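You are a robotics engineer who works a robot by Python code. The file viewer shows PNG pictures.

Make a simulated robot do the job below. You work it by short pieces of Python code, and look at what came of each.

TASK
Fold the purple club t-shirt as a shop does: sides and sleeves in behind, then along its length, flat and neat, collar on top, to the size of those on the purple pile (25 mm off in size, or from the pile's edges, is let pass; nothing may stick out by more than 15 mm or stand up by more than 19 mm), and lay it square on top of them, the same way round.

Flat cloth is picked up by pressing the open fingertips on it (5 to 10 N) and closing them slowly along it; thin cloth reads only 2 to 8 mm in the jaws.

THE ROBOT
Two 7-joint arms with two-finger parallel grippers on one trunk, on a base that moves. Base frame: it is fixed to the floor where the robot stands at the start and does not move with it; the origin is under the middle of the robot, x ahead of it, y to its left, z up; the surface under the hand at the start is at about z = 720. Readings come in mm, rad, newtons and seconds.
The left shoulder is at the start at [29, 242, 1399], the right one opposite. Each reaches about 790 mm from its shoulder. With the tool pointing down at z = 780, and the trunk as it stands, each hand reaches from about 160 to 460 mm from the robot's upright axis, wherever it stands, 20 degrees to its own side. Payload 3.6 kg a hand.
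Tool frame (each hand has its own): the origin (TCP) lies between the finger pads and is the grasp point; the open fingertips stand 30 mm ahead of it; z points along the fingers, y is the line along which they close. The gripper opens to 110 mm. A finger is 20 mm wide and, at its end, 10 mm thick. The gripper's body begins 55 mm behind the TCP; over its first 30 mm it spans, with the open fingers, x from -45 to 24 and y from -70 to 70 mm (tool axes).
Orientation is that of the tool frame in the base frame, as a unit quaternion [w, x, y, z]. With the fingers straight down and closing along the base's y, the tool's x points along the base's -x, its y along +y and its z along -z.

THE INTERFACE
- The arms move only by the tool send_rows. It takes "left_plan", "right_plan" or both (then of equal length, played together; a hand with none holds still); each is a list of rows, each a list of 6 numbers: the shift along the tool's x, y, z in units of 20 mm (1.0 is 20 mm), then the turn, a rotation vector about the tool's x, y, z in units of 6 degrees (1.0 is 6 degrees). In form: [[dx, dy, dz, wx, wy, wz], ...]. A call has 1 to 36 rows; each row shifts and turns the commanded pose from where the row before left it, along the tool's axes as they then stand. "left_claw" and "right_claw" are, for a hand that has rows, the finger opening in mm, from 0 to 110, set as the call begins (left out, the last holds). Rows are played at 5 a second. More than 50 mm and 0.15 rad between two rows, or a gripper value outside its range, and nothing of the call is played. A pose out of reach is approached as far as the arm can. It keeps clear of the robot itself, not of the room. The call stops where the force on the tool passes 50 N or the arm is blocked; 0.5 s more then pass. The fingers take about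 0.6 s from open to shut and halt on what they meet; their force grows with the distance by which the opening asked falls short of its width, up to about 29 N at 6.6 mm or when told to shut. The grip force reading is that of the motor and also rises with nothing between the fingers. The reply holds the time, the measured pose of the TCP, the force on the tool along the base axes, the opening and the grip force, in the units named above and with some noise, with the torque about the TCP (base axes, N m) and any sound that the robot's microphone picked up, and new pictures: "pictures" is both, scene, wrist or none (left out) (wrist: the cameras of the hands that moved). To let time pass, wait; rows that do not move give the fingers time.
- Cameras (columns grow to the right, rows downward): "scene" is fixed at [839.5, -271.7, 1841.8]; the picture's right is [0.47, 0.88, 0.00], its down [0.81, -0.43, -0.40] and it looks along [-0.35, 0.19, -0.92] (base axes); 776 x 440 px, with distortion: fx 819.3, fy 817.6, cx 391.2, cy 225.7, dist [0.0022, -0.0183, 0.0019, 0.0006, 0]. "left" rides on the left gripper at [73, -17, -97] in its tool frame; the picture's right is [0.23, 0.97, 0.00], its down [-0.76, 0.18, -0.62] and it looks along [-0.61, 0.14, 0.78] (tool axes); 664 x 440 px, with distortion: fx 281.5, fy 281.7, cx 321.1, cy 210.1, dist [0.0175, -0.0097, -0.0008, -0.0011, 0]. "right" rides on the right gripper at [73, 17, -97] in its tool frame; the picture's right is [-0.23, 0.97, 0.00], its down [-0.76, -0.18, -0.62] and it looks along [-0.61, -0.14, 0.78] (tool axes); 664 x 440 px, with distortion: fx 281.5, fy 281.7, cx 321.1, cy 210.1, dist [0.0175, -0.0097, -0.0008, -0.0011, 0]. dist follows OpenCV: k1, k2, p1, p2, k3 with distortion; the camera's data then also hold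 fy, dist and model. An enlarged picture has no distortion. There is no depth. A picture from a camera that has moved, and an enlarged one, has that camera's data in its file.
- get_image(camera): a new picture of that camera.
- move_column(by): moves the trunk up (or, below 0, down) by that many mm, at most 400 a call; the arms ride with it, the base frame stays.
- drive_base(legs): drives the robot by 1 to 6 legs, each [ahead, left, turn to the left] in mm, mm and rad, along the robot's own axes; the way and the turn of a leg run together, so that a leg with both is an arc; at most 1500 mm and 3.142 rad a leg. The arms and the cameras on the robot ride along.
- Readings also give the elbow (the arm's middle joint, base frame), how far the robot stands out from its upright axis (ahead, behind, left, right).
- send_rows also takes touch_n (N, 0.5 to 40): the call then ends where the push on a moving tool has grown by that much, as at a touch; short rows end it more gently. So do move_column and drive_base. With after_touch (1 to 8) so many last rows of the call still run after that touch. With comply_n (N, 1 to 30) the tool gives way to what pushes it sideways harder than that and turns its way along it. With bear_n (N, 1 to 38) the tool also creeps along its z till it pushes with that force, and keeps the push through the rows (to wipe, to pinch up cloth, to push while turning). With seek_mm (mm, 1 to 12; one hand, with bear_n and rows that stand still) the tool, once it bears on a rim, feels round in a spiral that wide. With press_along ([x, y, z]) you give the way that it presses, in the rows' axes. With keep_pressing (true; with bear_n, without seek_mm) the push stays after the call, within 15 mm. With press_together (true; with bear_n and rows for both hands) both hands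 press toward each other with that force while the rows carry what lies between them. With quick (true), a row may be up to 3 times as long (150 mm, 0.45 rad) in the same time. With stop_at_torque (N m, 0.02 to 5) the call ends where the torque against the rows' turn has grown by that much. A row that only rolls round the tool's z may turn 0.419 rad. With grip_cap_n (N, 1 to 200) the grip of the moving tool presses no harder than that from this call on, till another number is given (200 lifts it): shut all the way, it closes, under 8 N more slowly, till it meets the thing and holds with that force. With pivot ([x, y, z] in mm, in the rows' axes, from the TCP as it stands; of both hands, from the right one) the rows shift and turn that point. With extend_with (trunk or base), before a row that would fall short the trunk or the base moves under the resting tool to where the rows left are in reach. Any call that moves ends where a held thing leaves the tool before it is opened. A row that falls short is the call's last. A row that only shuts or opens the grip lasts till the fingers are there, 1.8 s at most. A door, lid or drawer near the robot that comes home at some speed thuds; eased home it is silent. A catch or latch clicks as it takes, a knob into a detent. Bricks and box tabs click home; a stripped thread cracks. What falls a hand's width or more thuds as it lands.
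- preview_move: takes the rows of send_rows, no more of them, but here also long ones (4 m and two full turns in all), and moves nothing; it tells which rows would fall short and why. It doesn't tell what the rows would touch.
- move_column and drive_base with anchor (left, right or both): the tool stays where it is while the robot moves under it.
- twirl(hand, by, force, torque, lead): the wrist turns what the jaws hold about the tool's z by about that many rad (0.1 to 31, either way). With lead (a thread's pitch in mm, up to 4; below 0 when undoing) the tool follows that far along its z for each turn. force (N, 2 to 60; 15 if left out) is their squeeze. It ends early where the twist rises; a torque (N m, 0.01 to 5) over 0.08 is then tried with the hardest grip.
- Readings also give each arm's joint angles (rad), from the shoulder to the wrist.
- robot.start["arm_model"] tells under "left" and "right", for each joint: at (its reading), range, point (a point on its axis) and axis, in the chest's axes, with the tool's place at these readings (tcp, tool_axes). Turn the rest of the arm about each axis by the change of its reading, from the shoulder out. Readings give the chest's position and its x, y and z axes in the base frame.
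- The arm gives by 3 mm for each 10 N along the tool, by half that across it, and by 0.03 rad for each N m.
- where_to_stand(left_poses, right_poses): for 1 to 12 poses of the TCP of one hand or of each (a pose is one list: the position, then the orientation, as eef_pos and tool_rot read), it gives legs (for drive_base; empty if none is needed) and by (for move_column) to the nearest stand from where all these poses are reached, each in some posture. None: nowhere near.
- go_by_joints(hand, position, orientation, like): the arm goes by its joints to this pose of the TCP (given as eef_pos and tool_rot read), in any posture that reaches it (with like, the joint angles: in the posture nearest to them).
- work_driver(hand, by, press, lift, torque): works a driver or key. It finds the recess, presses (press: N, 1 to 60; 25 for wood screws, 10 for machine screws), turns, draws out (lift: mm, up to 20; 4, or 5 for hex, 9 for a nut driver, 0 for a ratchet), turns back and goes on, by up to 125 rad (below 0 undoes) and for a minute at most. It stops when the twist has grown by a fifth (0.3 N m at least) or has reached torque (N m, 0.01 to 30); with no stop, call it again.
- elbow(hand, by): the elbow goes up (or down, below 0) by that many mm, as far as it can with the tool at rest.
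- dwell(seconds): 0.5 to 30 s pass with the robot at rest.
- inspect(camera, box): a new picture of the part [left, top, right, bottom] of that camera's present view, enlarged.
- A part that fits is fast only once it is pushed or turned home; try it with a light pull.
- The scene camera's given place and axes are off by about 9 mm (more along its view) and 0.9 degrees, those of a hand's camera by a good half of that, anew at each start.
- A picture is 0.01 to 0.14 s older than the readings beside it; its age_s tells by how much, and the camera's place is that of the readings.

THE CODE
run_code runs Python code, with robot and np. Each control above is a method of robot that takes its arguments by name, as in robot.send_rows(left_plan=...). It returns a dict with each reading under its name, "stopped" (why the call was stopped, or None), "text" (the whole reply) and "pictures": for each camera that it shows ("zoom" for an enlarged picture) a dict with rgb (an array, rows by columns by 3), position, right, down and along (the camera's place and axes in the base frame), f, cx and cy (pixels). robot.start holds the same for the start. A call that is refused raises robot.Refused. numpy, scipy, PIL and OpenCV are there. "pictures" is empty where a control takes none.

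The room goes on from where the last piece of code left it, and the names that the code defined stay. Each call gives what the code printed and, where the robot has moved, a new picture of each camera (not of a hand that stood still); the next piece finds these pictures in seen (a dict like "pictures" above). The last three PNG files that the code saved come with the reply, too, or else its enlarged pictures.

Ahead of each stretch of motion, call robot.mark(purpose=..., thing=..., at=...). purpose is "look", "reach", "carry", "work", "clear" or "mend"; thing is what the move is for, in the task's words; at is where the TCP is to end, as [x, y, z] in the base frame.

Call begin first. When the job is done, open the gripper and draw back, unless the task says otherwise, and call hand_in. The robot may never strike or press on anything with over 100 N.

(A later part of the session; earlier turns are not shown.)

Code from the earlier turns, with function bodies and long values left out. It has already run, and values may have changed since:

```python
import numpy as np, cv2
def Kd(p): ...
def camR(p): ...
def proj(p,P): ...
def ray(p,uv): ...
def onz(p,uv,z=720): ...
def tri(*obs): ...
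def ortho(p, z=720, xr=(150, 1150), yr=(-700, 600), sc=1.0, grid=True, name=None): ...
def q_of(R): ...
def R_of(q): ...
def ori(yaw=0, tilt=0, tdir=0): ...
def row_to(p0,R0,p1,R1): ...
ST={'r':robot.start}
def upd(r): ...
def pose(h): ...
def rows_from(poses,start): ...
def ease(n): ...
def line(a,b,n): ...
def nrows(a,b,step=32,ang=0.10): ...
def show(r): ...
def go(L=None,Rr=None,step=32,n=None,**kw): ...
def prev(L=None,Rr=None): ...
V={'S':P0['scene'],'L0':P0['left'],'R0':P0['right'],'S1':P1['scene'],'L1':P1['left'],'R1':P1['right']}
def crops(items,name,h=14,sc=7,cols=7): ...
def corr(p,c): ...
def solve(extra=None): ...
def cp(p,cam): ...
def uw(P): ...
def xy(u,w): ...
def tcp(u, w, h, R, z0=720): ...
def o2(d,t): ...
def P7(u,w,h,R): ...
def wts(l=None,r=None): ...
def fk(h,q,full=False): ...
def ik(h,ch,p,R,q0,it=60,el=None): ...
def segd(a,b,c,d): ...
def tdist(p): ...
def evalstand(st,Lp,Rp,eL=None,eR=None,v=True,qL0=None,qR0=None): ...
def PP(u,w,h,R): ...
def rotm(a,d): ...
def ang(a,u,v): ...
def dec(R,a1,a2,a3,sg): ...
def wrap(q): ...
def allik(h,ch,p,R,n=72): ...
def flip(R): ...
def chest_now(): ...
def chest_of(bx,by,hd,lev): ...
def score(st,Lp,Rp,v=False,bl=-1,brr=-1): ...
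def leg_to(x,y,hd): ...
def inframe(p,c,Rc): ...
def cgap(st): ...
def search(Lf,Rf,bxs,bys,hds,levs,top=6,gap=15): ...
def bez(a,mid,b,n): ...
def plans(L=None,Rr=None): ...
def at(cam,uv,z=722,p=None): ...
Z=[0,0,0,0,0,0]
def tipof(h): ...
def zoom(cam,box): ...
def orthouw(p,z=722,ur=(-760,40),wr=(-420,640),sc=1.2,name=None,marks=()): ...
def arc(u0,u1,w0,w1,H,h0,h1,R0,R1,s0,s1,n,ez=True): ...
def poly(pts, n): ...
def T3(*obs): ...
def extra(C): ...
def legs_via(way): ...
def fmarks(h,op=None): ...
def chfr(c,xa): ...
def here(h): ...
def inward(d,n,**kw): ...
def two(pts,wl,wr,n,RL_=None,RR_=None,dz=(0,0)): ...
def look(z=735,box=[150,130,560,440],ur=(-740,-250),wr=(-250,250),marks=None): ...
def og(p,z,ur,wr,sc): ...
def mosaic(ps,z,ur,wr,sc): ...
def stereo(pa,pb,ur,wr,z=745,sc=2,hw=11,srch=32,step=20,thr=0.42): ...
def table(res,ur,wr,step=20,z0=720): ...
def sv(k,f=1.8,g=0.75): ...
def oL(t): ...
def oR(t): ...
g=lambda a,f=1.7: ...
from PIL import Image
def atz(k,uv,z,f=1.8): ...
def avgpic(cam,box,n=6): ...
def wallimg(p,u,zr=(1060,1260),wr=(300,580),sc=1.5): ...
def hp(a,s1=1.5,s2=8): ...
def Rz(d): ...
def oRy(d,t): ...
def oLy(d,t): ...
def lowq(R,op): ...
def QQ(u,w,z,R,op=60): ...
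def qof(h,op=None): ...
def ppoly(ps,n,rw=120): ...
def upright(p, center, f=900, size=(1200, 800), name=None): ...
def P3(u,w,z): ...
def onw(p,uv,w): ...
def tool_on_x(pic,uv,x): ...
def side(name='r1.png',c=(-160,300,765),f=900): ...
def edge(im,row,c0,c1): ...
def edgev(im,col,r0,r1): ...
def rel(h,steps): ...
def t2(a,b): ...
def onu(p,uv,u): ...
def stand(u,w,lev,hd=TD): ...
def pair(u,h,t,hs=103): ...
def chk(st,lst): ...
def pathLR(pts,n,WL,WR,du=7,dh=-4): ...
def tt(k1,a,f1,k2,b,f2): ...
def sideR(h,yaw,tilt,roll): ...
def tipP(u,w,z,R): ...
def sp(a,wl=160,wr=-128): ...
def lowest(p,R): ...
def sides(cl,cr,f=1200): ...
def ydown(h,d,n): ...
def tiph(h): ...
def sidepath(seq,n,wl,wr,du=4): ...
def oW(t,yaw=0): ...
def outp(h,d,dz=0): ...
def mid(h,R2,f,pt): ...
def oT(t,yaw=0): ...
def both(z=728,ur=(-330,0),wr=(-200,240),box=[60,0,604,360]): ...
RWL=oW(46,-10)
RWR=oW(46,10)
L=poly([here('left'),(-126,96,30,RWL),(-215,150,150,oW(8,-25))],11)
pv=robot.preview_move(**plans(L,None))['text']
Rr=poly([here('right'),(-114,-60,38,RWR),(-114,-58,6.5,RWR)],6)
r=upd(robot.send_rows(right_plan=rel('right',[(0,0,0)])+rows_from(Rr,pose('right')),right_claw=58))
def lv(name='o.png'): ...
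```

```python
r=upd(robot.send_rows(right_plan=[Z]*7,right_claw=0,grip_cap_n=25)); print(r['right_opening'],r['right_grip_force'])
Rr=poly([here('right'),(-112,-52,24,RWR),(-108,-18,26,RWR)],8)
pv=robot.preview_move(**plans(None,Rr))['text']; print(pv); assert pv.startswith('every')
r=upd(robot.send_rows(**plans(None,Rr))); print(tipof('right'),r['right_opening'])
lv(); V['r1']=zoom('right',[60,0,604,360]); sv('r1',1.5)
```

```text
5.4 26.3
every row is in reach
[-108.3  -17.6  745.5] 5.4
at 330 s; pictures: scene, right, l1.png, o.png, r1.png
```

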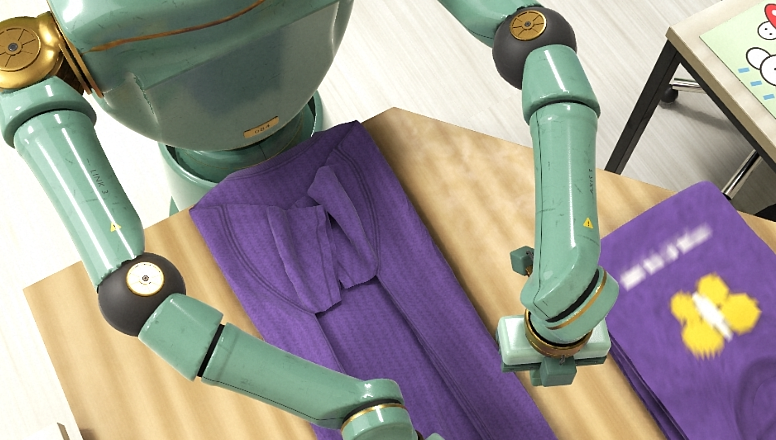

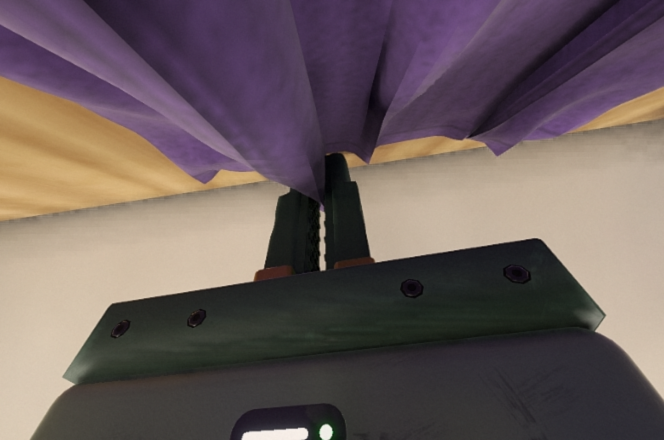

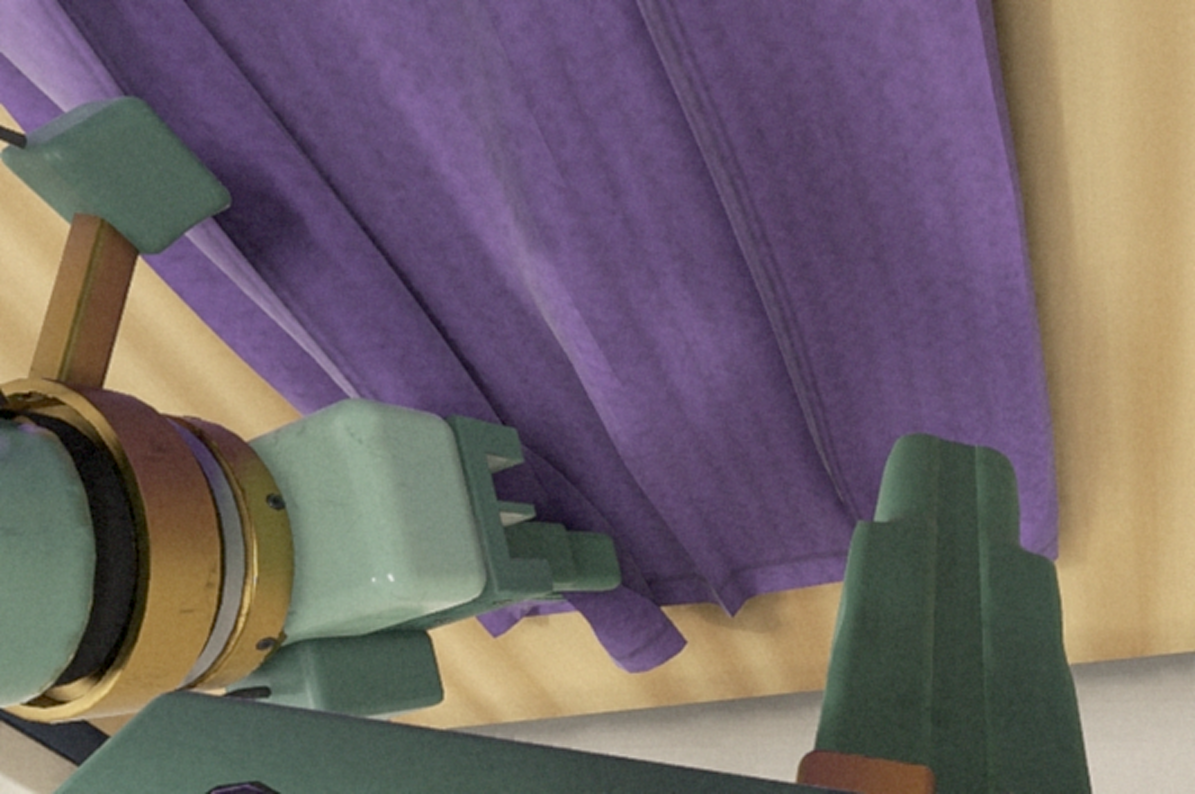

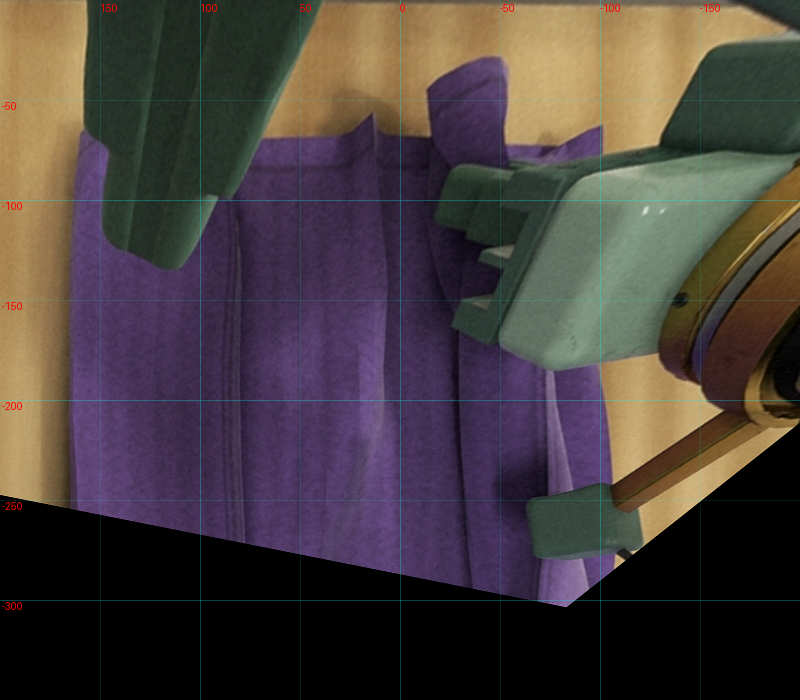

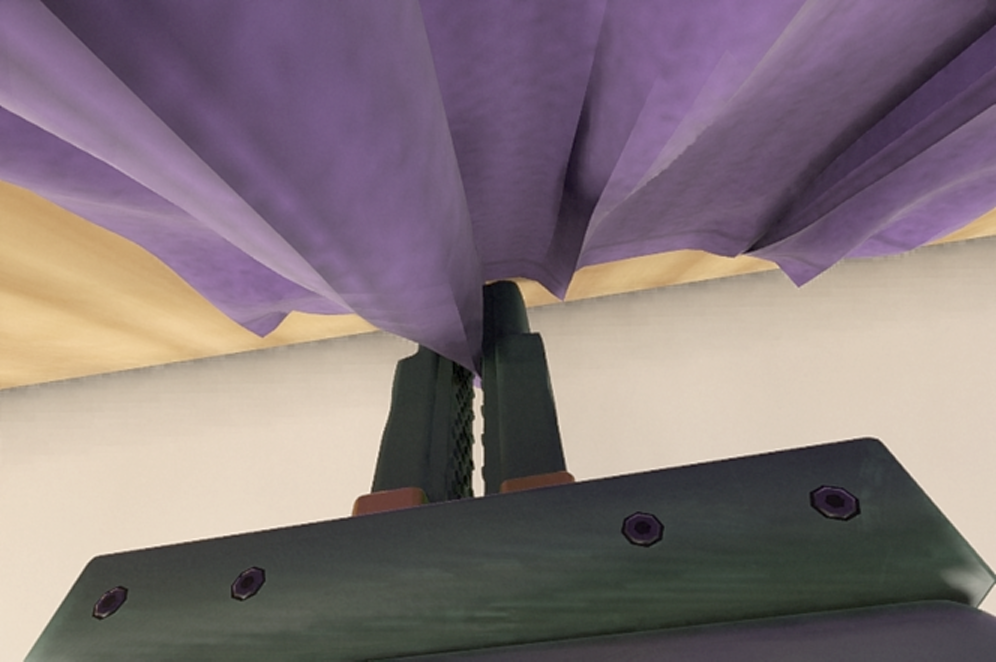

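```python
import inspect as _i
zs=look(z=728,box=[150,60,640,440],ur=(-770,0),wr=(-220,280),marks=[[(-720,162),(-50,162)],[(-720,-106),(-50,-106)]])
V['l1']=zoom('left',[0,0,664,440]); sv('l1',1.8)
show(ST['r'])
```

```text
t 330.1 stopped: None
left [708.3 -28.3 900.9] z [ 0.13 -0.06 -0.99] y [ 0.38  0.92 -0.  ] F [0.3, 0.6, -0.2] open 0.0 grip 19.5 elbow [420.8, 107.0, 1080.0] q [2.107, 0.147, -1.815, 0.761, 2.375, -1.724, 0.675]
right [ 805.3 -197.7  773.6] z [ 0.7   0.15 -0.7 ] y [-0.21  0.98 -0.  ] F [-0.5, -0.1, 0.0] open 5.4 grip 25.9 elbow [449.9, -394.9, 987.0] q [1.813, 0.091, -1.894, 0.806, 1.293, -0.763, 1.129]
base [-5.5, -174.4, 0.047] chest [109.0, -168.6, 1028.9] [0.9452, 0.046, -0.3232] travel [-143.0, 620.0] out [840.0, 310.0, 340.0, 320.0]
["right joints allow a turn about the tool's z of: [1.92, -4.189]"]
at 330 s; pictures: o.png, z.png, l1.png
```

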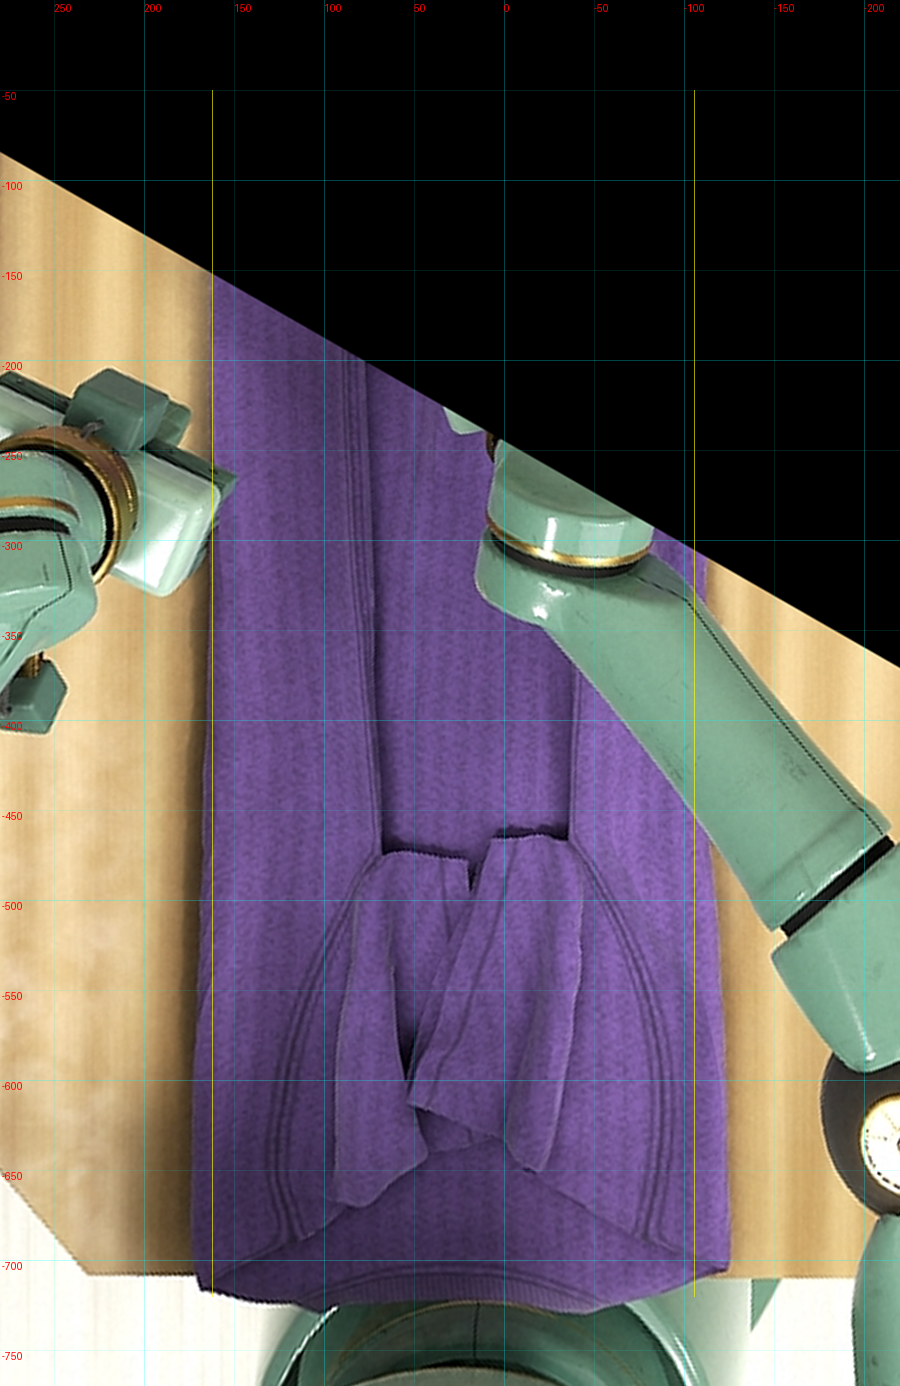

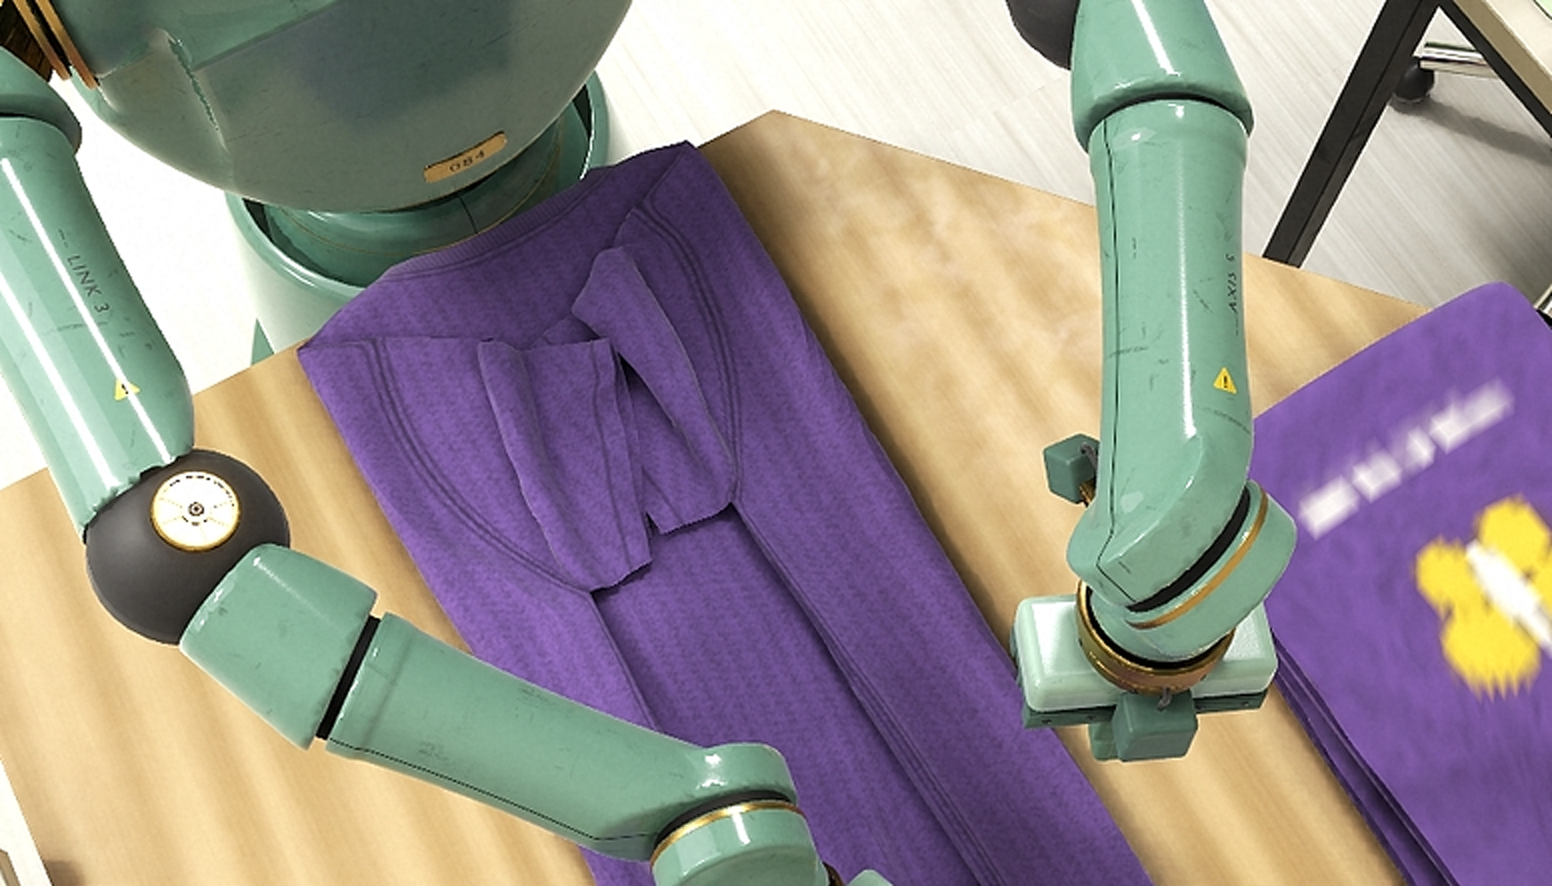

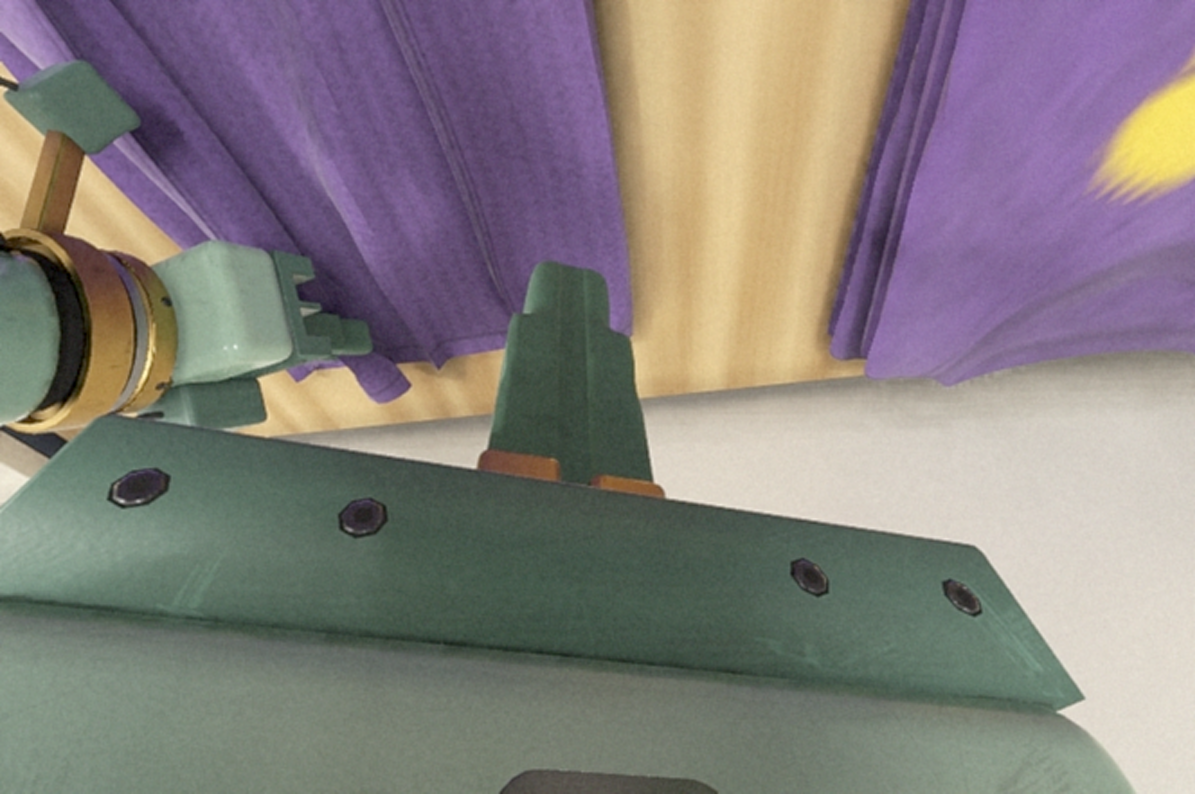

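```python
V['l1']=avgpic('left',[0,0,400,265],4); V['l1']['rgb']=V['l1']['rgb'].astype(np.uint8); sv('l1',1.8)
V['r1']=avgpic('right',[60,0,604,360],4); V['r1']['rgb']=V['r1']['rgb'].astype(np.uint8); sv('r1',1.8)
A_=orthouw(V['l1'],z=726,ur=(-450,0),wr=(-200,200),sc=1.7); B_=orthouw(V['r1'],z=726,ur=(-450,0),wr=(-200,200),sc=1.7,marks=fmarks('right'))
Image.fromarray(np.hstack([A_,B_])).save('o.png')
print(tipof('right'),tiph('right'))
```

```text
[-108.3  -17.6  745.5] [-108.3  -17.6  752.6]
at 330 s; pictures: l1.png, r1.png, o.png
```

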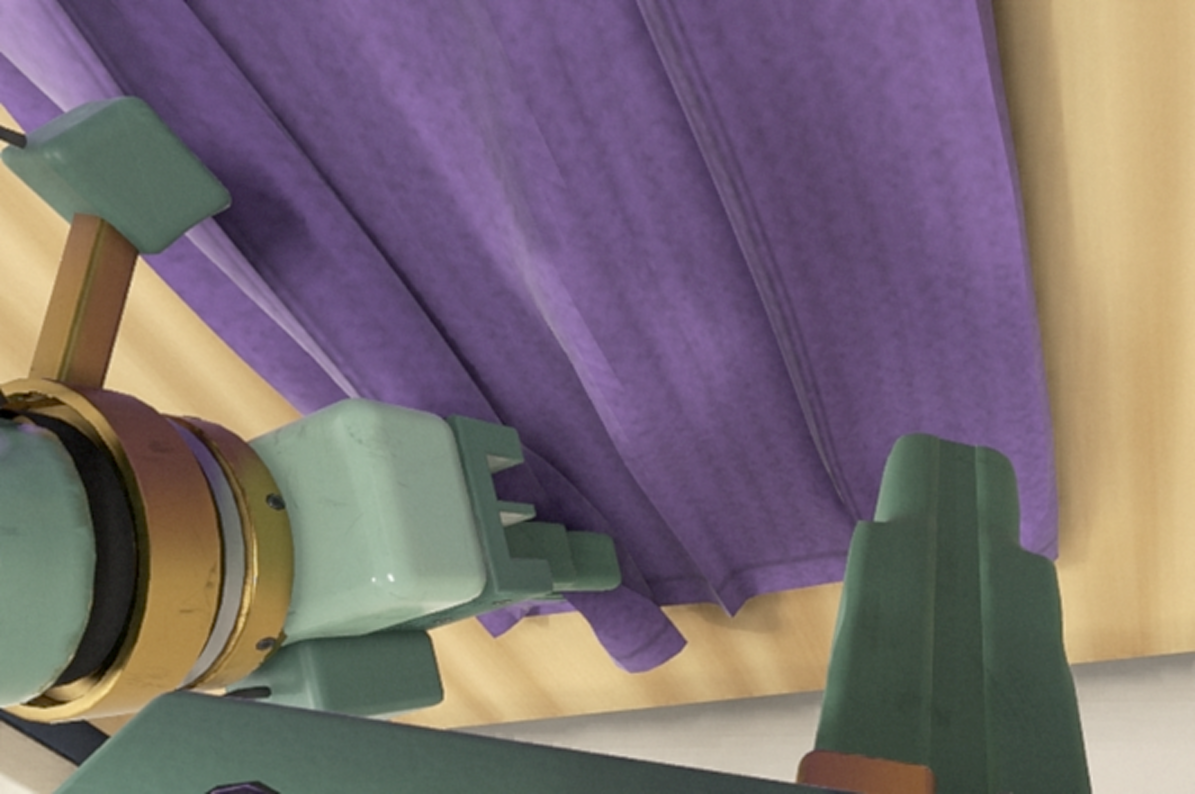

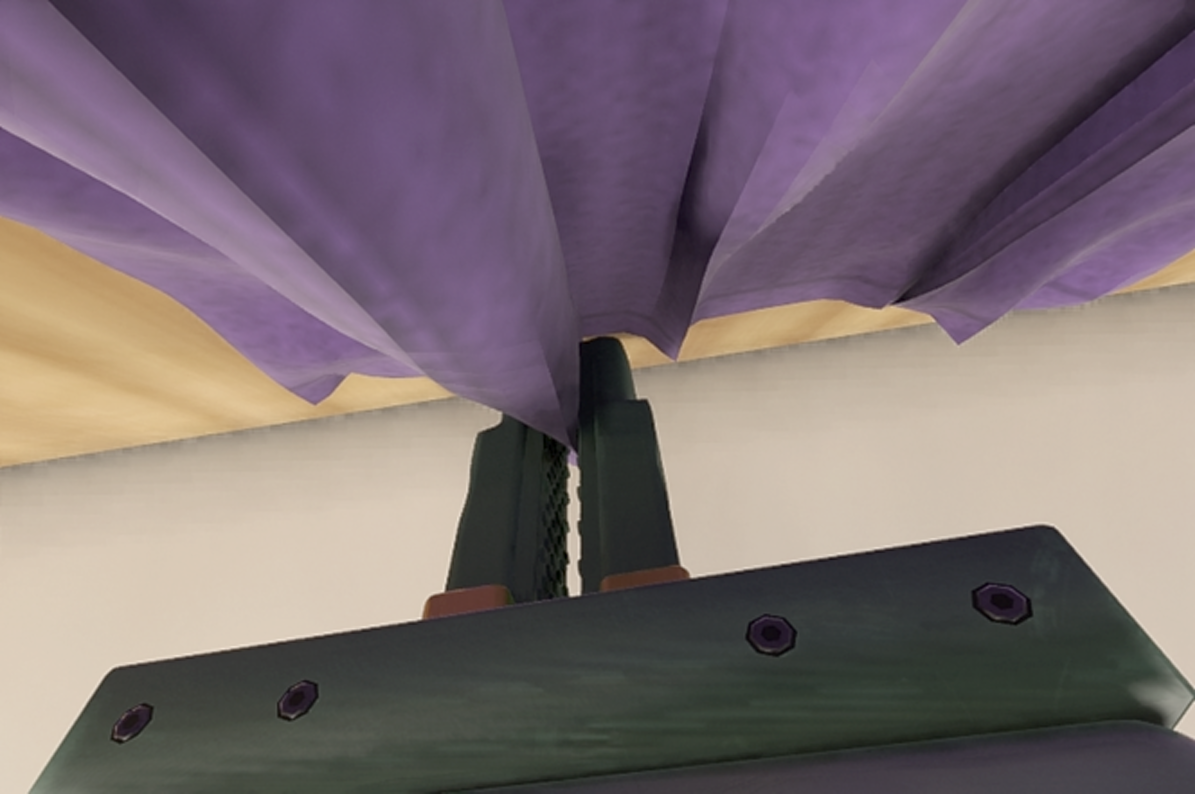

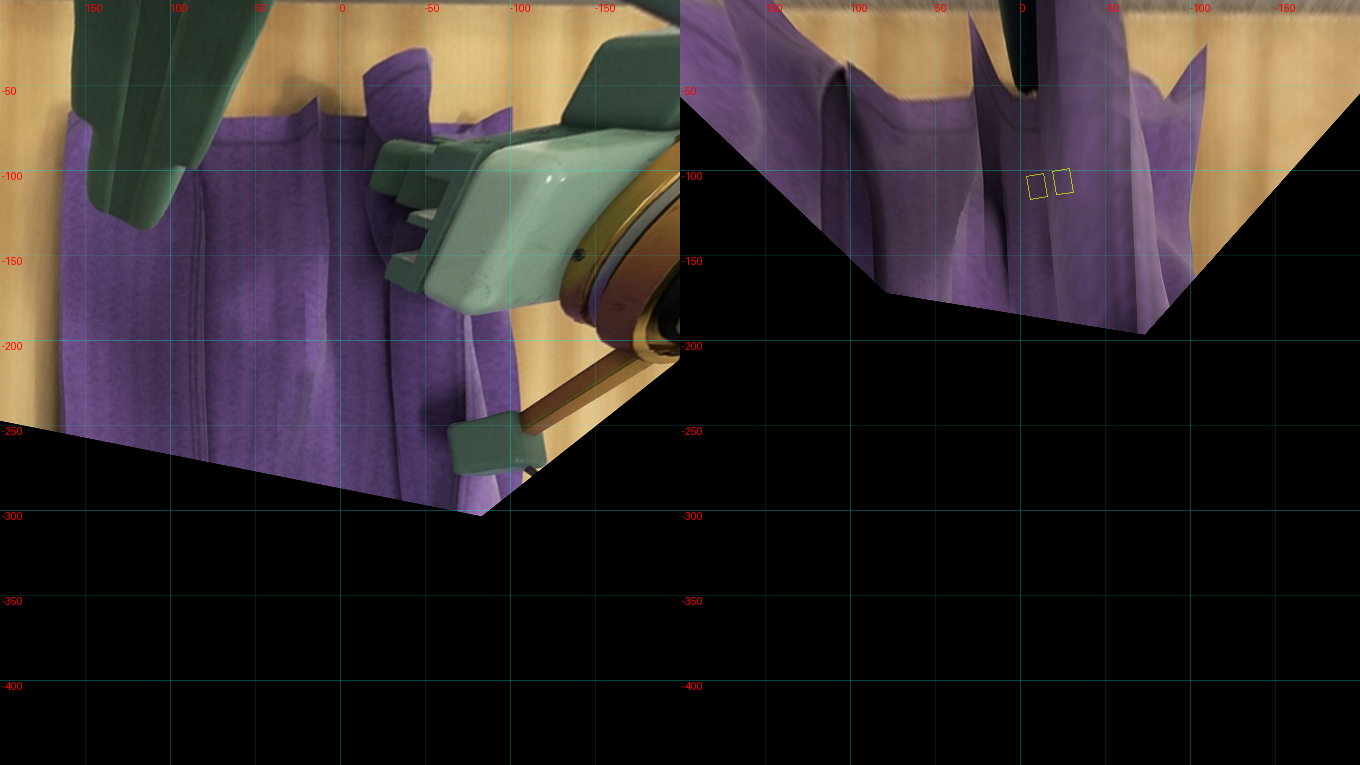

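```python
robot.mark(purpose='mend',thing='right side of the purple t-shirt, folded in',at=list(P3(-128,0,760)))
Rr=poly([here('right'),(-108,-6,36,RWR),(-108,2,30,RWR),(-108,3,17,RWR)],7)
a=plans(None,Rr); print(robot.preview_move(**a)['text'][:300])
r=upd(robot.send_rows(**a)); print(r['stopped'],tipof('right'),r['right_opening'],r['right_wrist_force'])
V['l1']=avgpic('left',[0,0,400,265],3); V['l1']['rgb']=V['l1']['rgb'].astype(np.uint8); sv('l1',1.8)
V['r1']=zoom('right',[60,0,604,360]); Image.fromarray(cv2.resize(V['r1']['rgb'][::-1,::-1].copy(),None,fx=1.8,fy=1.8)).save('r1.png')
orthouw(V['l1'],z=726,ur=(-350,0),wr=(-200,200),sc=2,name='o.png');
```

```text
every row is in reach
None [-108.1    3.   736.9] 5.4 [-0.7, -0.1, 0.3]
at 332 s; pictures: scene, right, l1.png, r1.png, o.png
```

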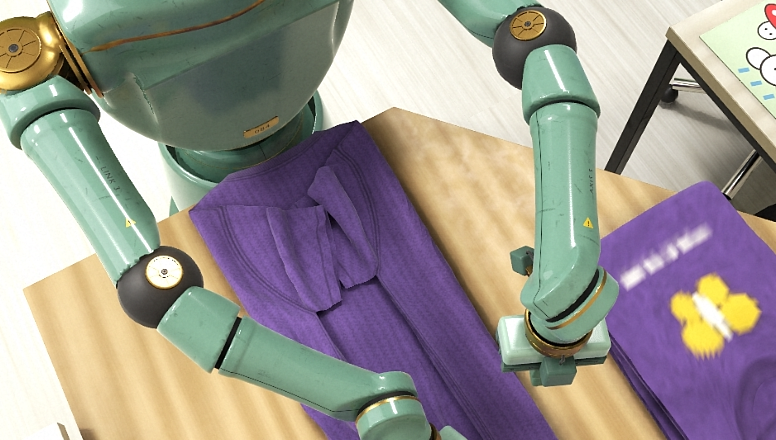

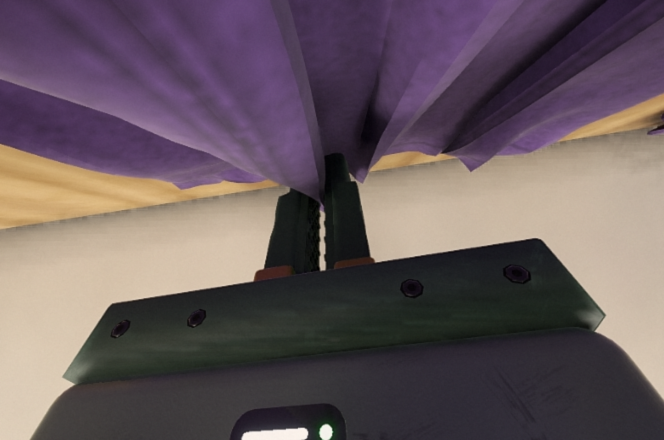

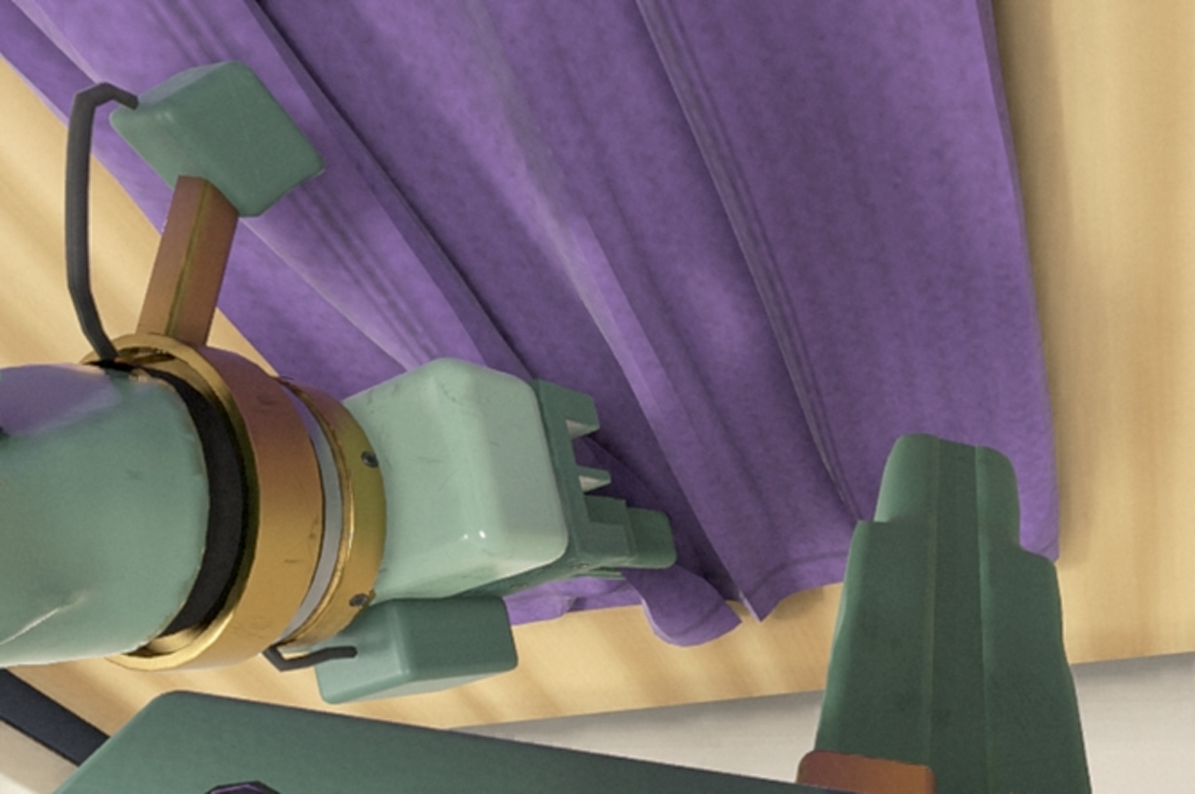

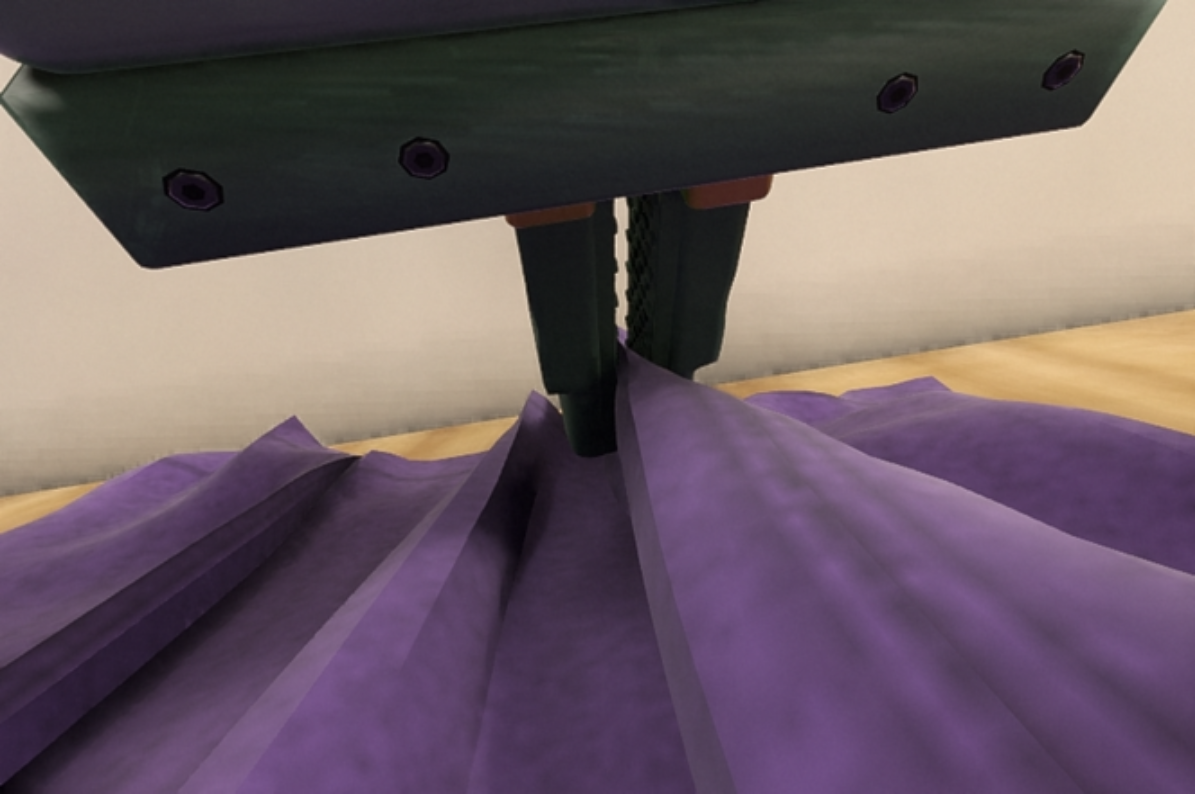

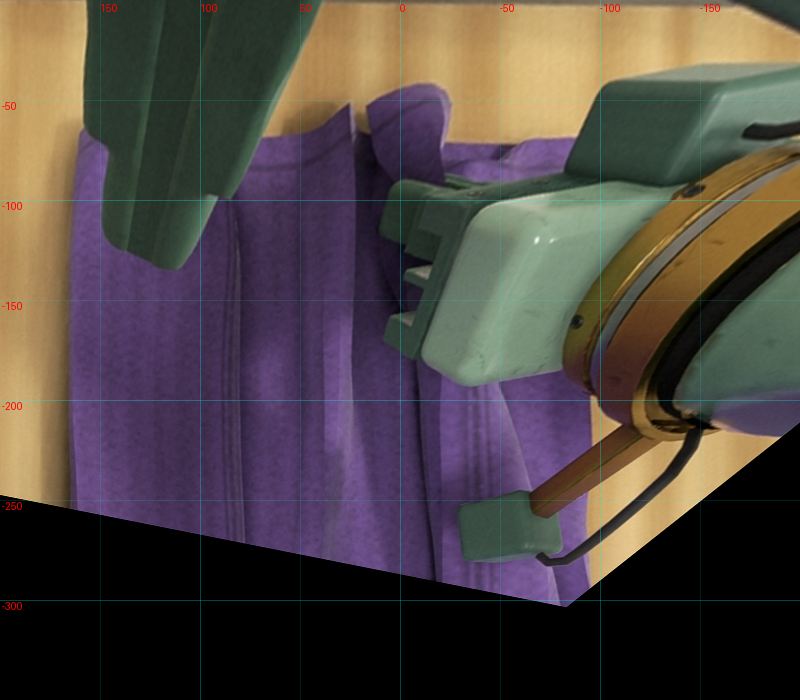

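```python
robot.mark(purpose='mend',thing='right side of the purple t-shirt: let go, then smooth it',at=list(P3(-190,-100,800)))
p=poly([here('right'),(-110,3,30,RWR),(-125,0,55,RWR),(-165,-95,62,oW(40,5))],8)
a=plans(None,[pose('right')]+p); print(robot.preview_move(**a)['text'][:300])
r=upd(robot.send_rows(**a,right_claw=22)); print(r['stopped'],tipof('right'),r['right_opening'],r['right_wrist_force'])
V['l1']=avgpic('left',[0,0,400,265],3); V['l1']['rgb']=V['l1']['rgb'].astype(np.uint8); sv('l1',1.8)
V['r1']=zoom('right',[60,0,604,360]); Image.fromarray(cv2.resize(V['r1']['rgb'][::-1,::-1].copy(),None,fx=1.8,fy=1.8)).save('r1.png')
orthouw(V['l1'],z=726,ur=(-350,0),wr=(-200,200),sc=2,name='o.png');
```

```text
every row is in reach
None [-165.6  -94.9  781.9] 22.4 [-0.2, -0.1, -0.1]
at 340 s; pictures: scene, right, l1.png, r1.png, o.png
```

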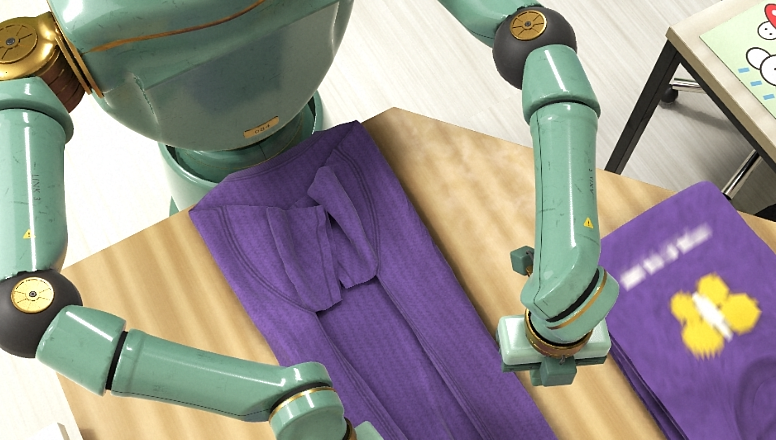

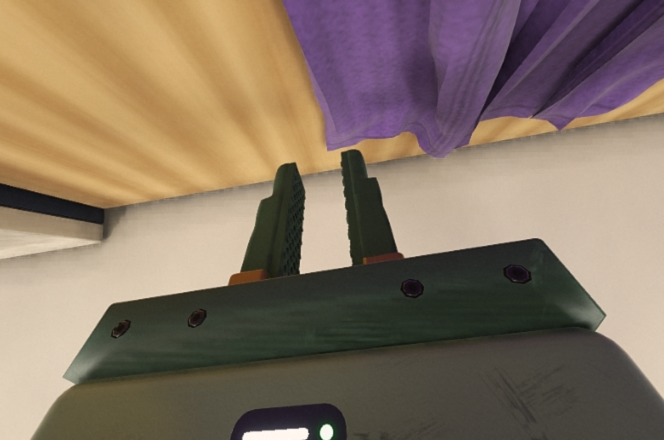

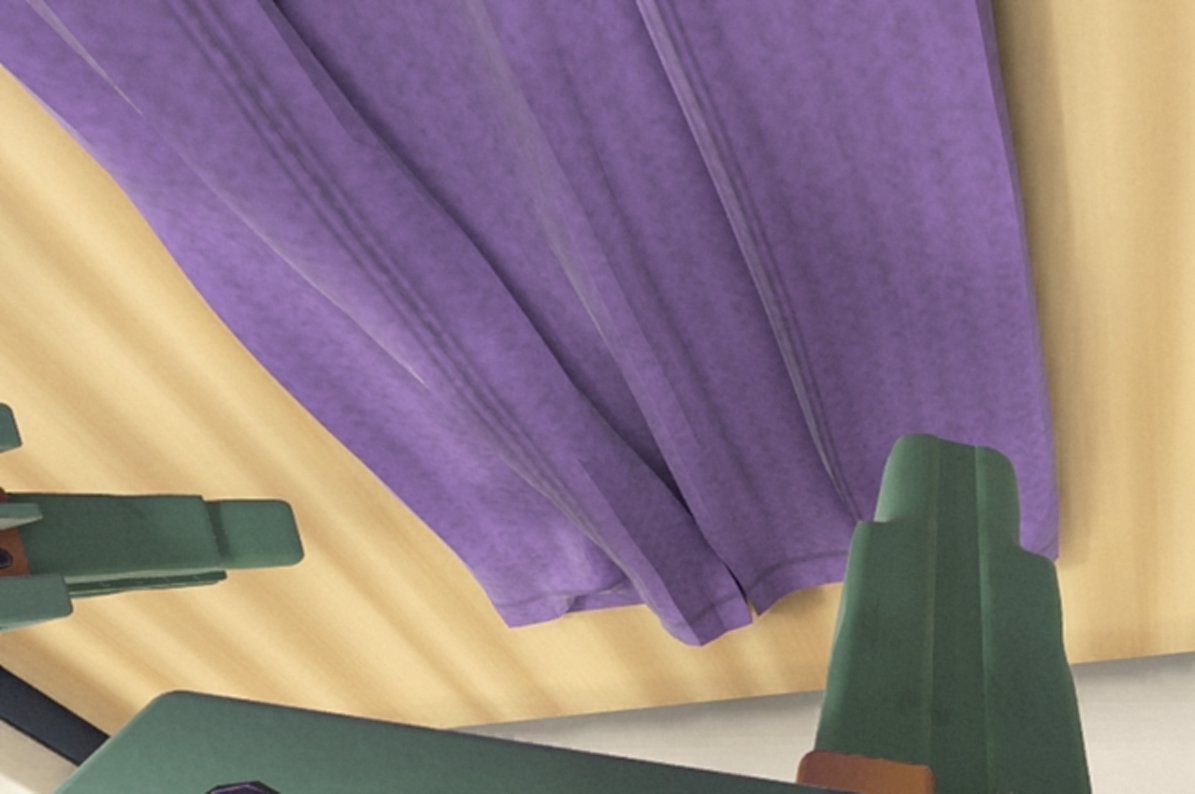

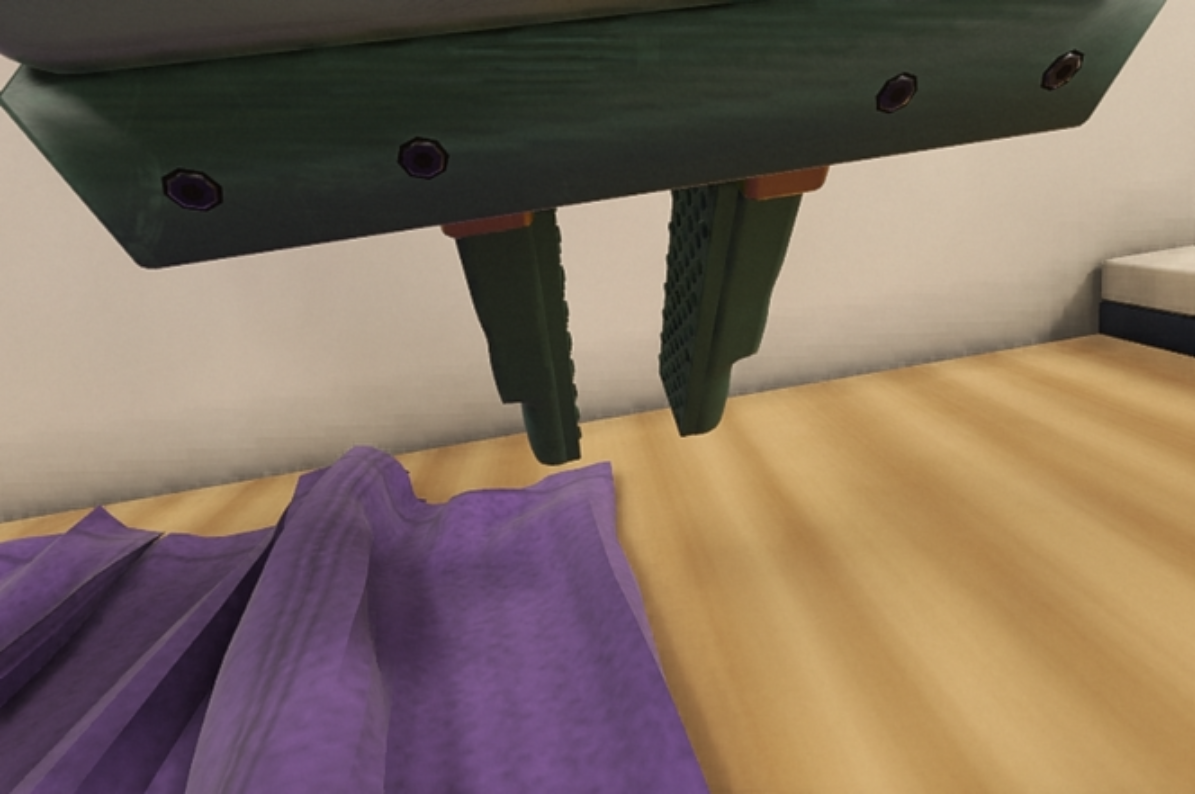

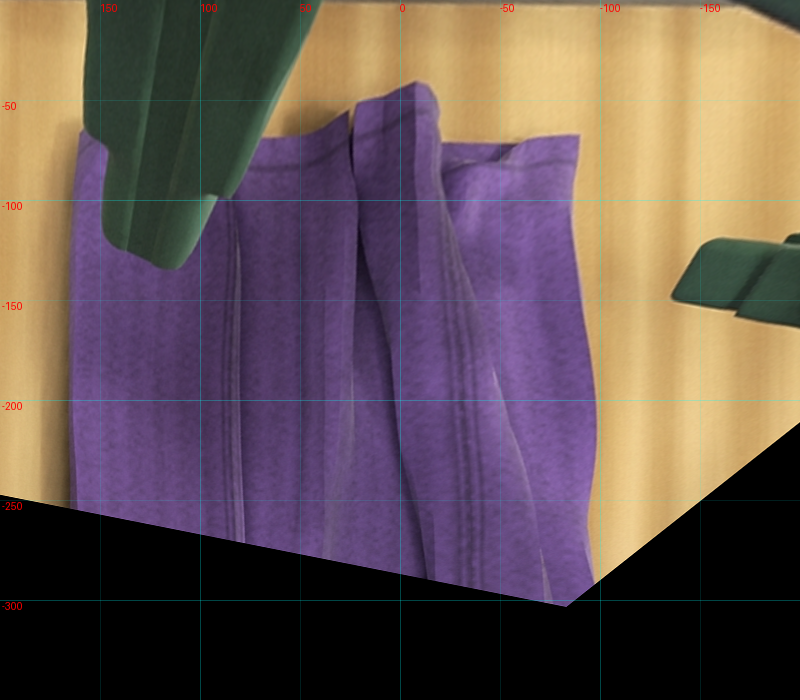

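```python
fl=lambda p:(1196-p[0],793-p[1])
print('roll top',tt('l1',(702,645),1.8,'r1',fl((362,447)),1.8))
print('roll inner',tt('l1',(752,622),1.8,'r1',fl((300,475)),1.8))
print('crease corner',tt('l1',(511,627),1.8,'r1',fl((610,462)),1.8))
zs=look(z=728,box=[150,60,640,440],ur=(-770,-150),wr=(-220,280),marks=[[(-720,162),(-50,162)],[(-720,-106),(-50,-106)]])
```

```text
roll top ([-63.7, 8.7, 753.2], [[-2.0, 4.2], [2.0, -4.5]])
roll inner ([-69.0, 32.2, 748.4], [[-1.6, 3.8], [2.0, -4.2]])
crease corner ([-67.1, -88.8, 729.6], [[-2.0, 3.3], [1.3, -3.9]])
at 340 s; pictures: o.png, z.png
```

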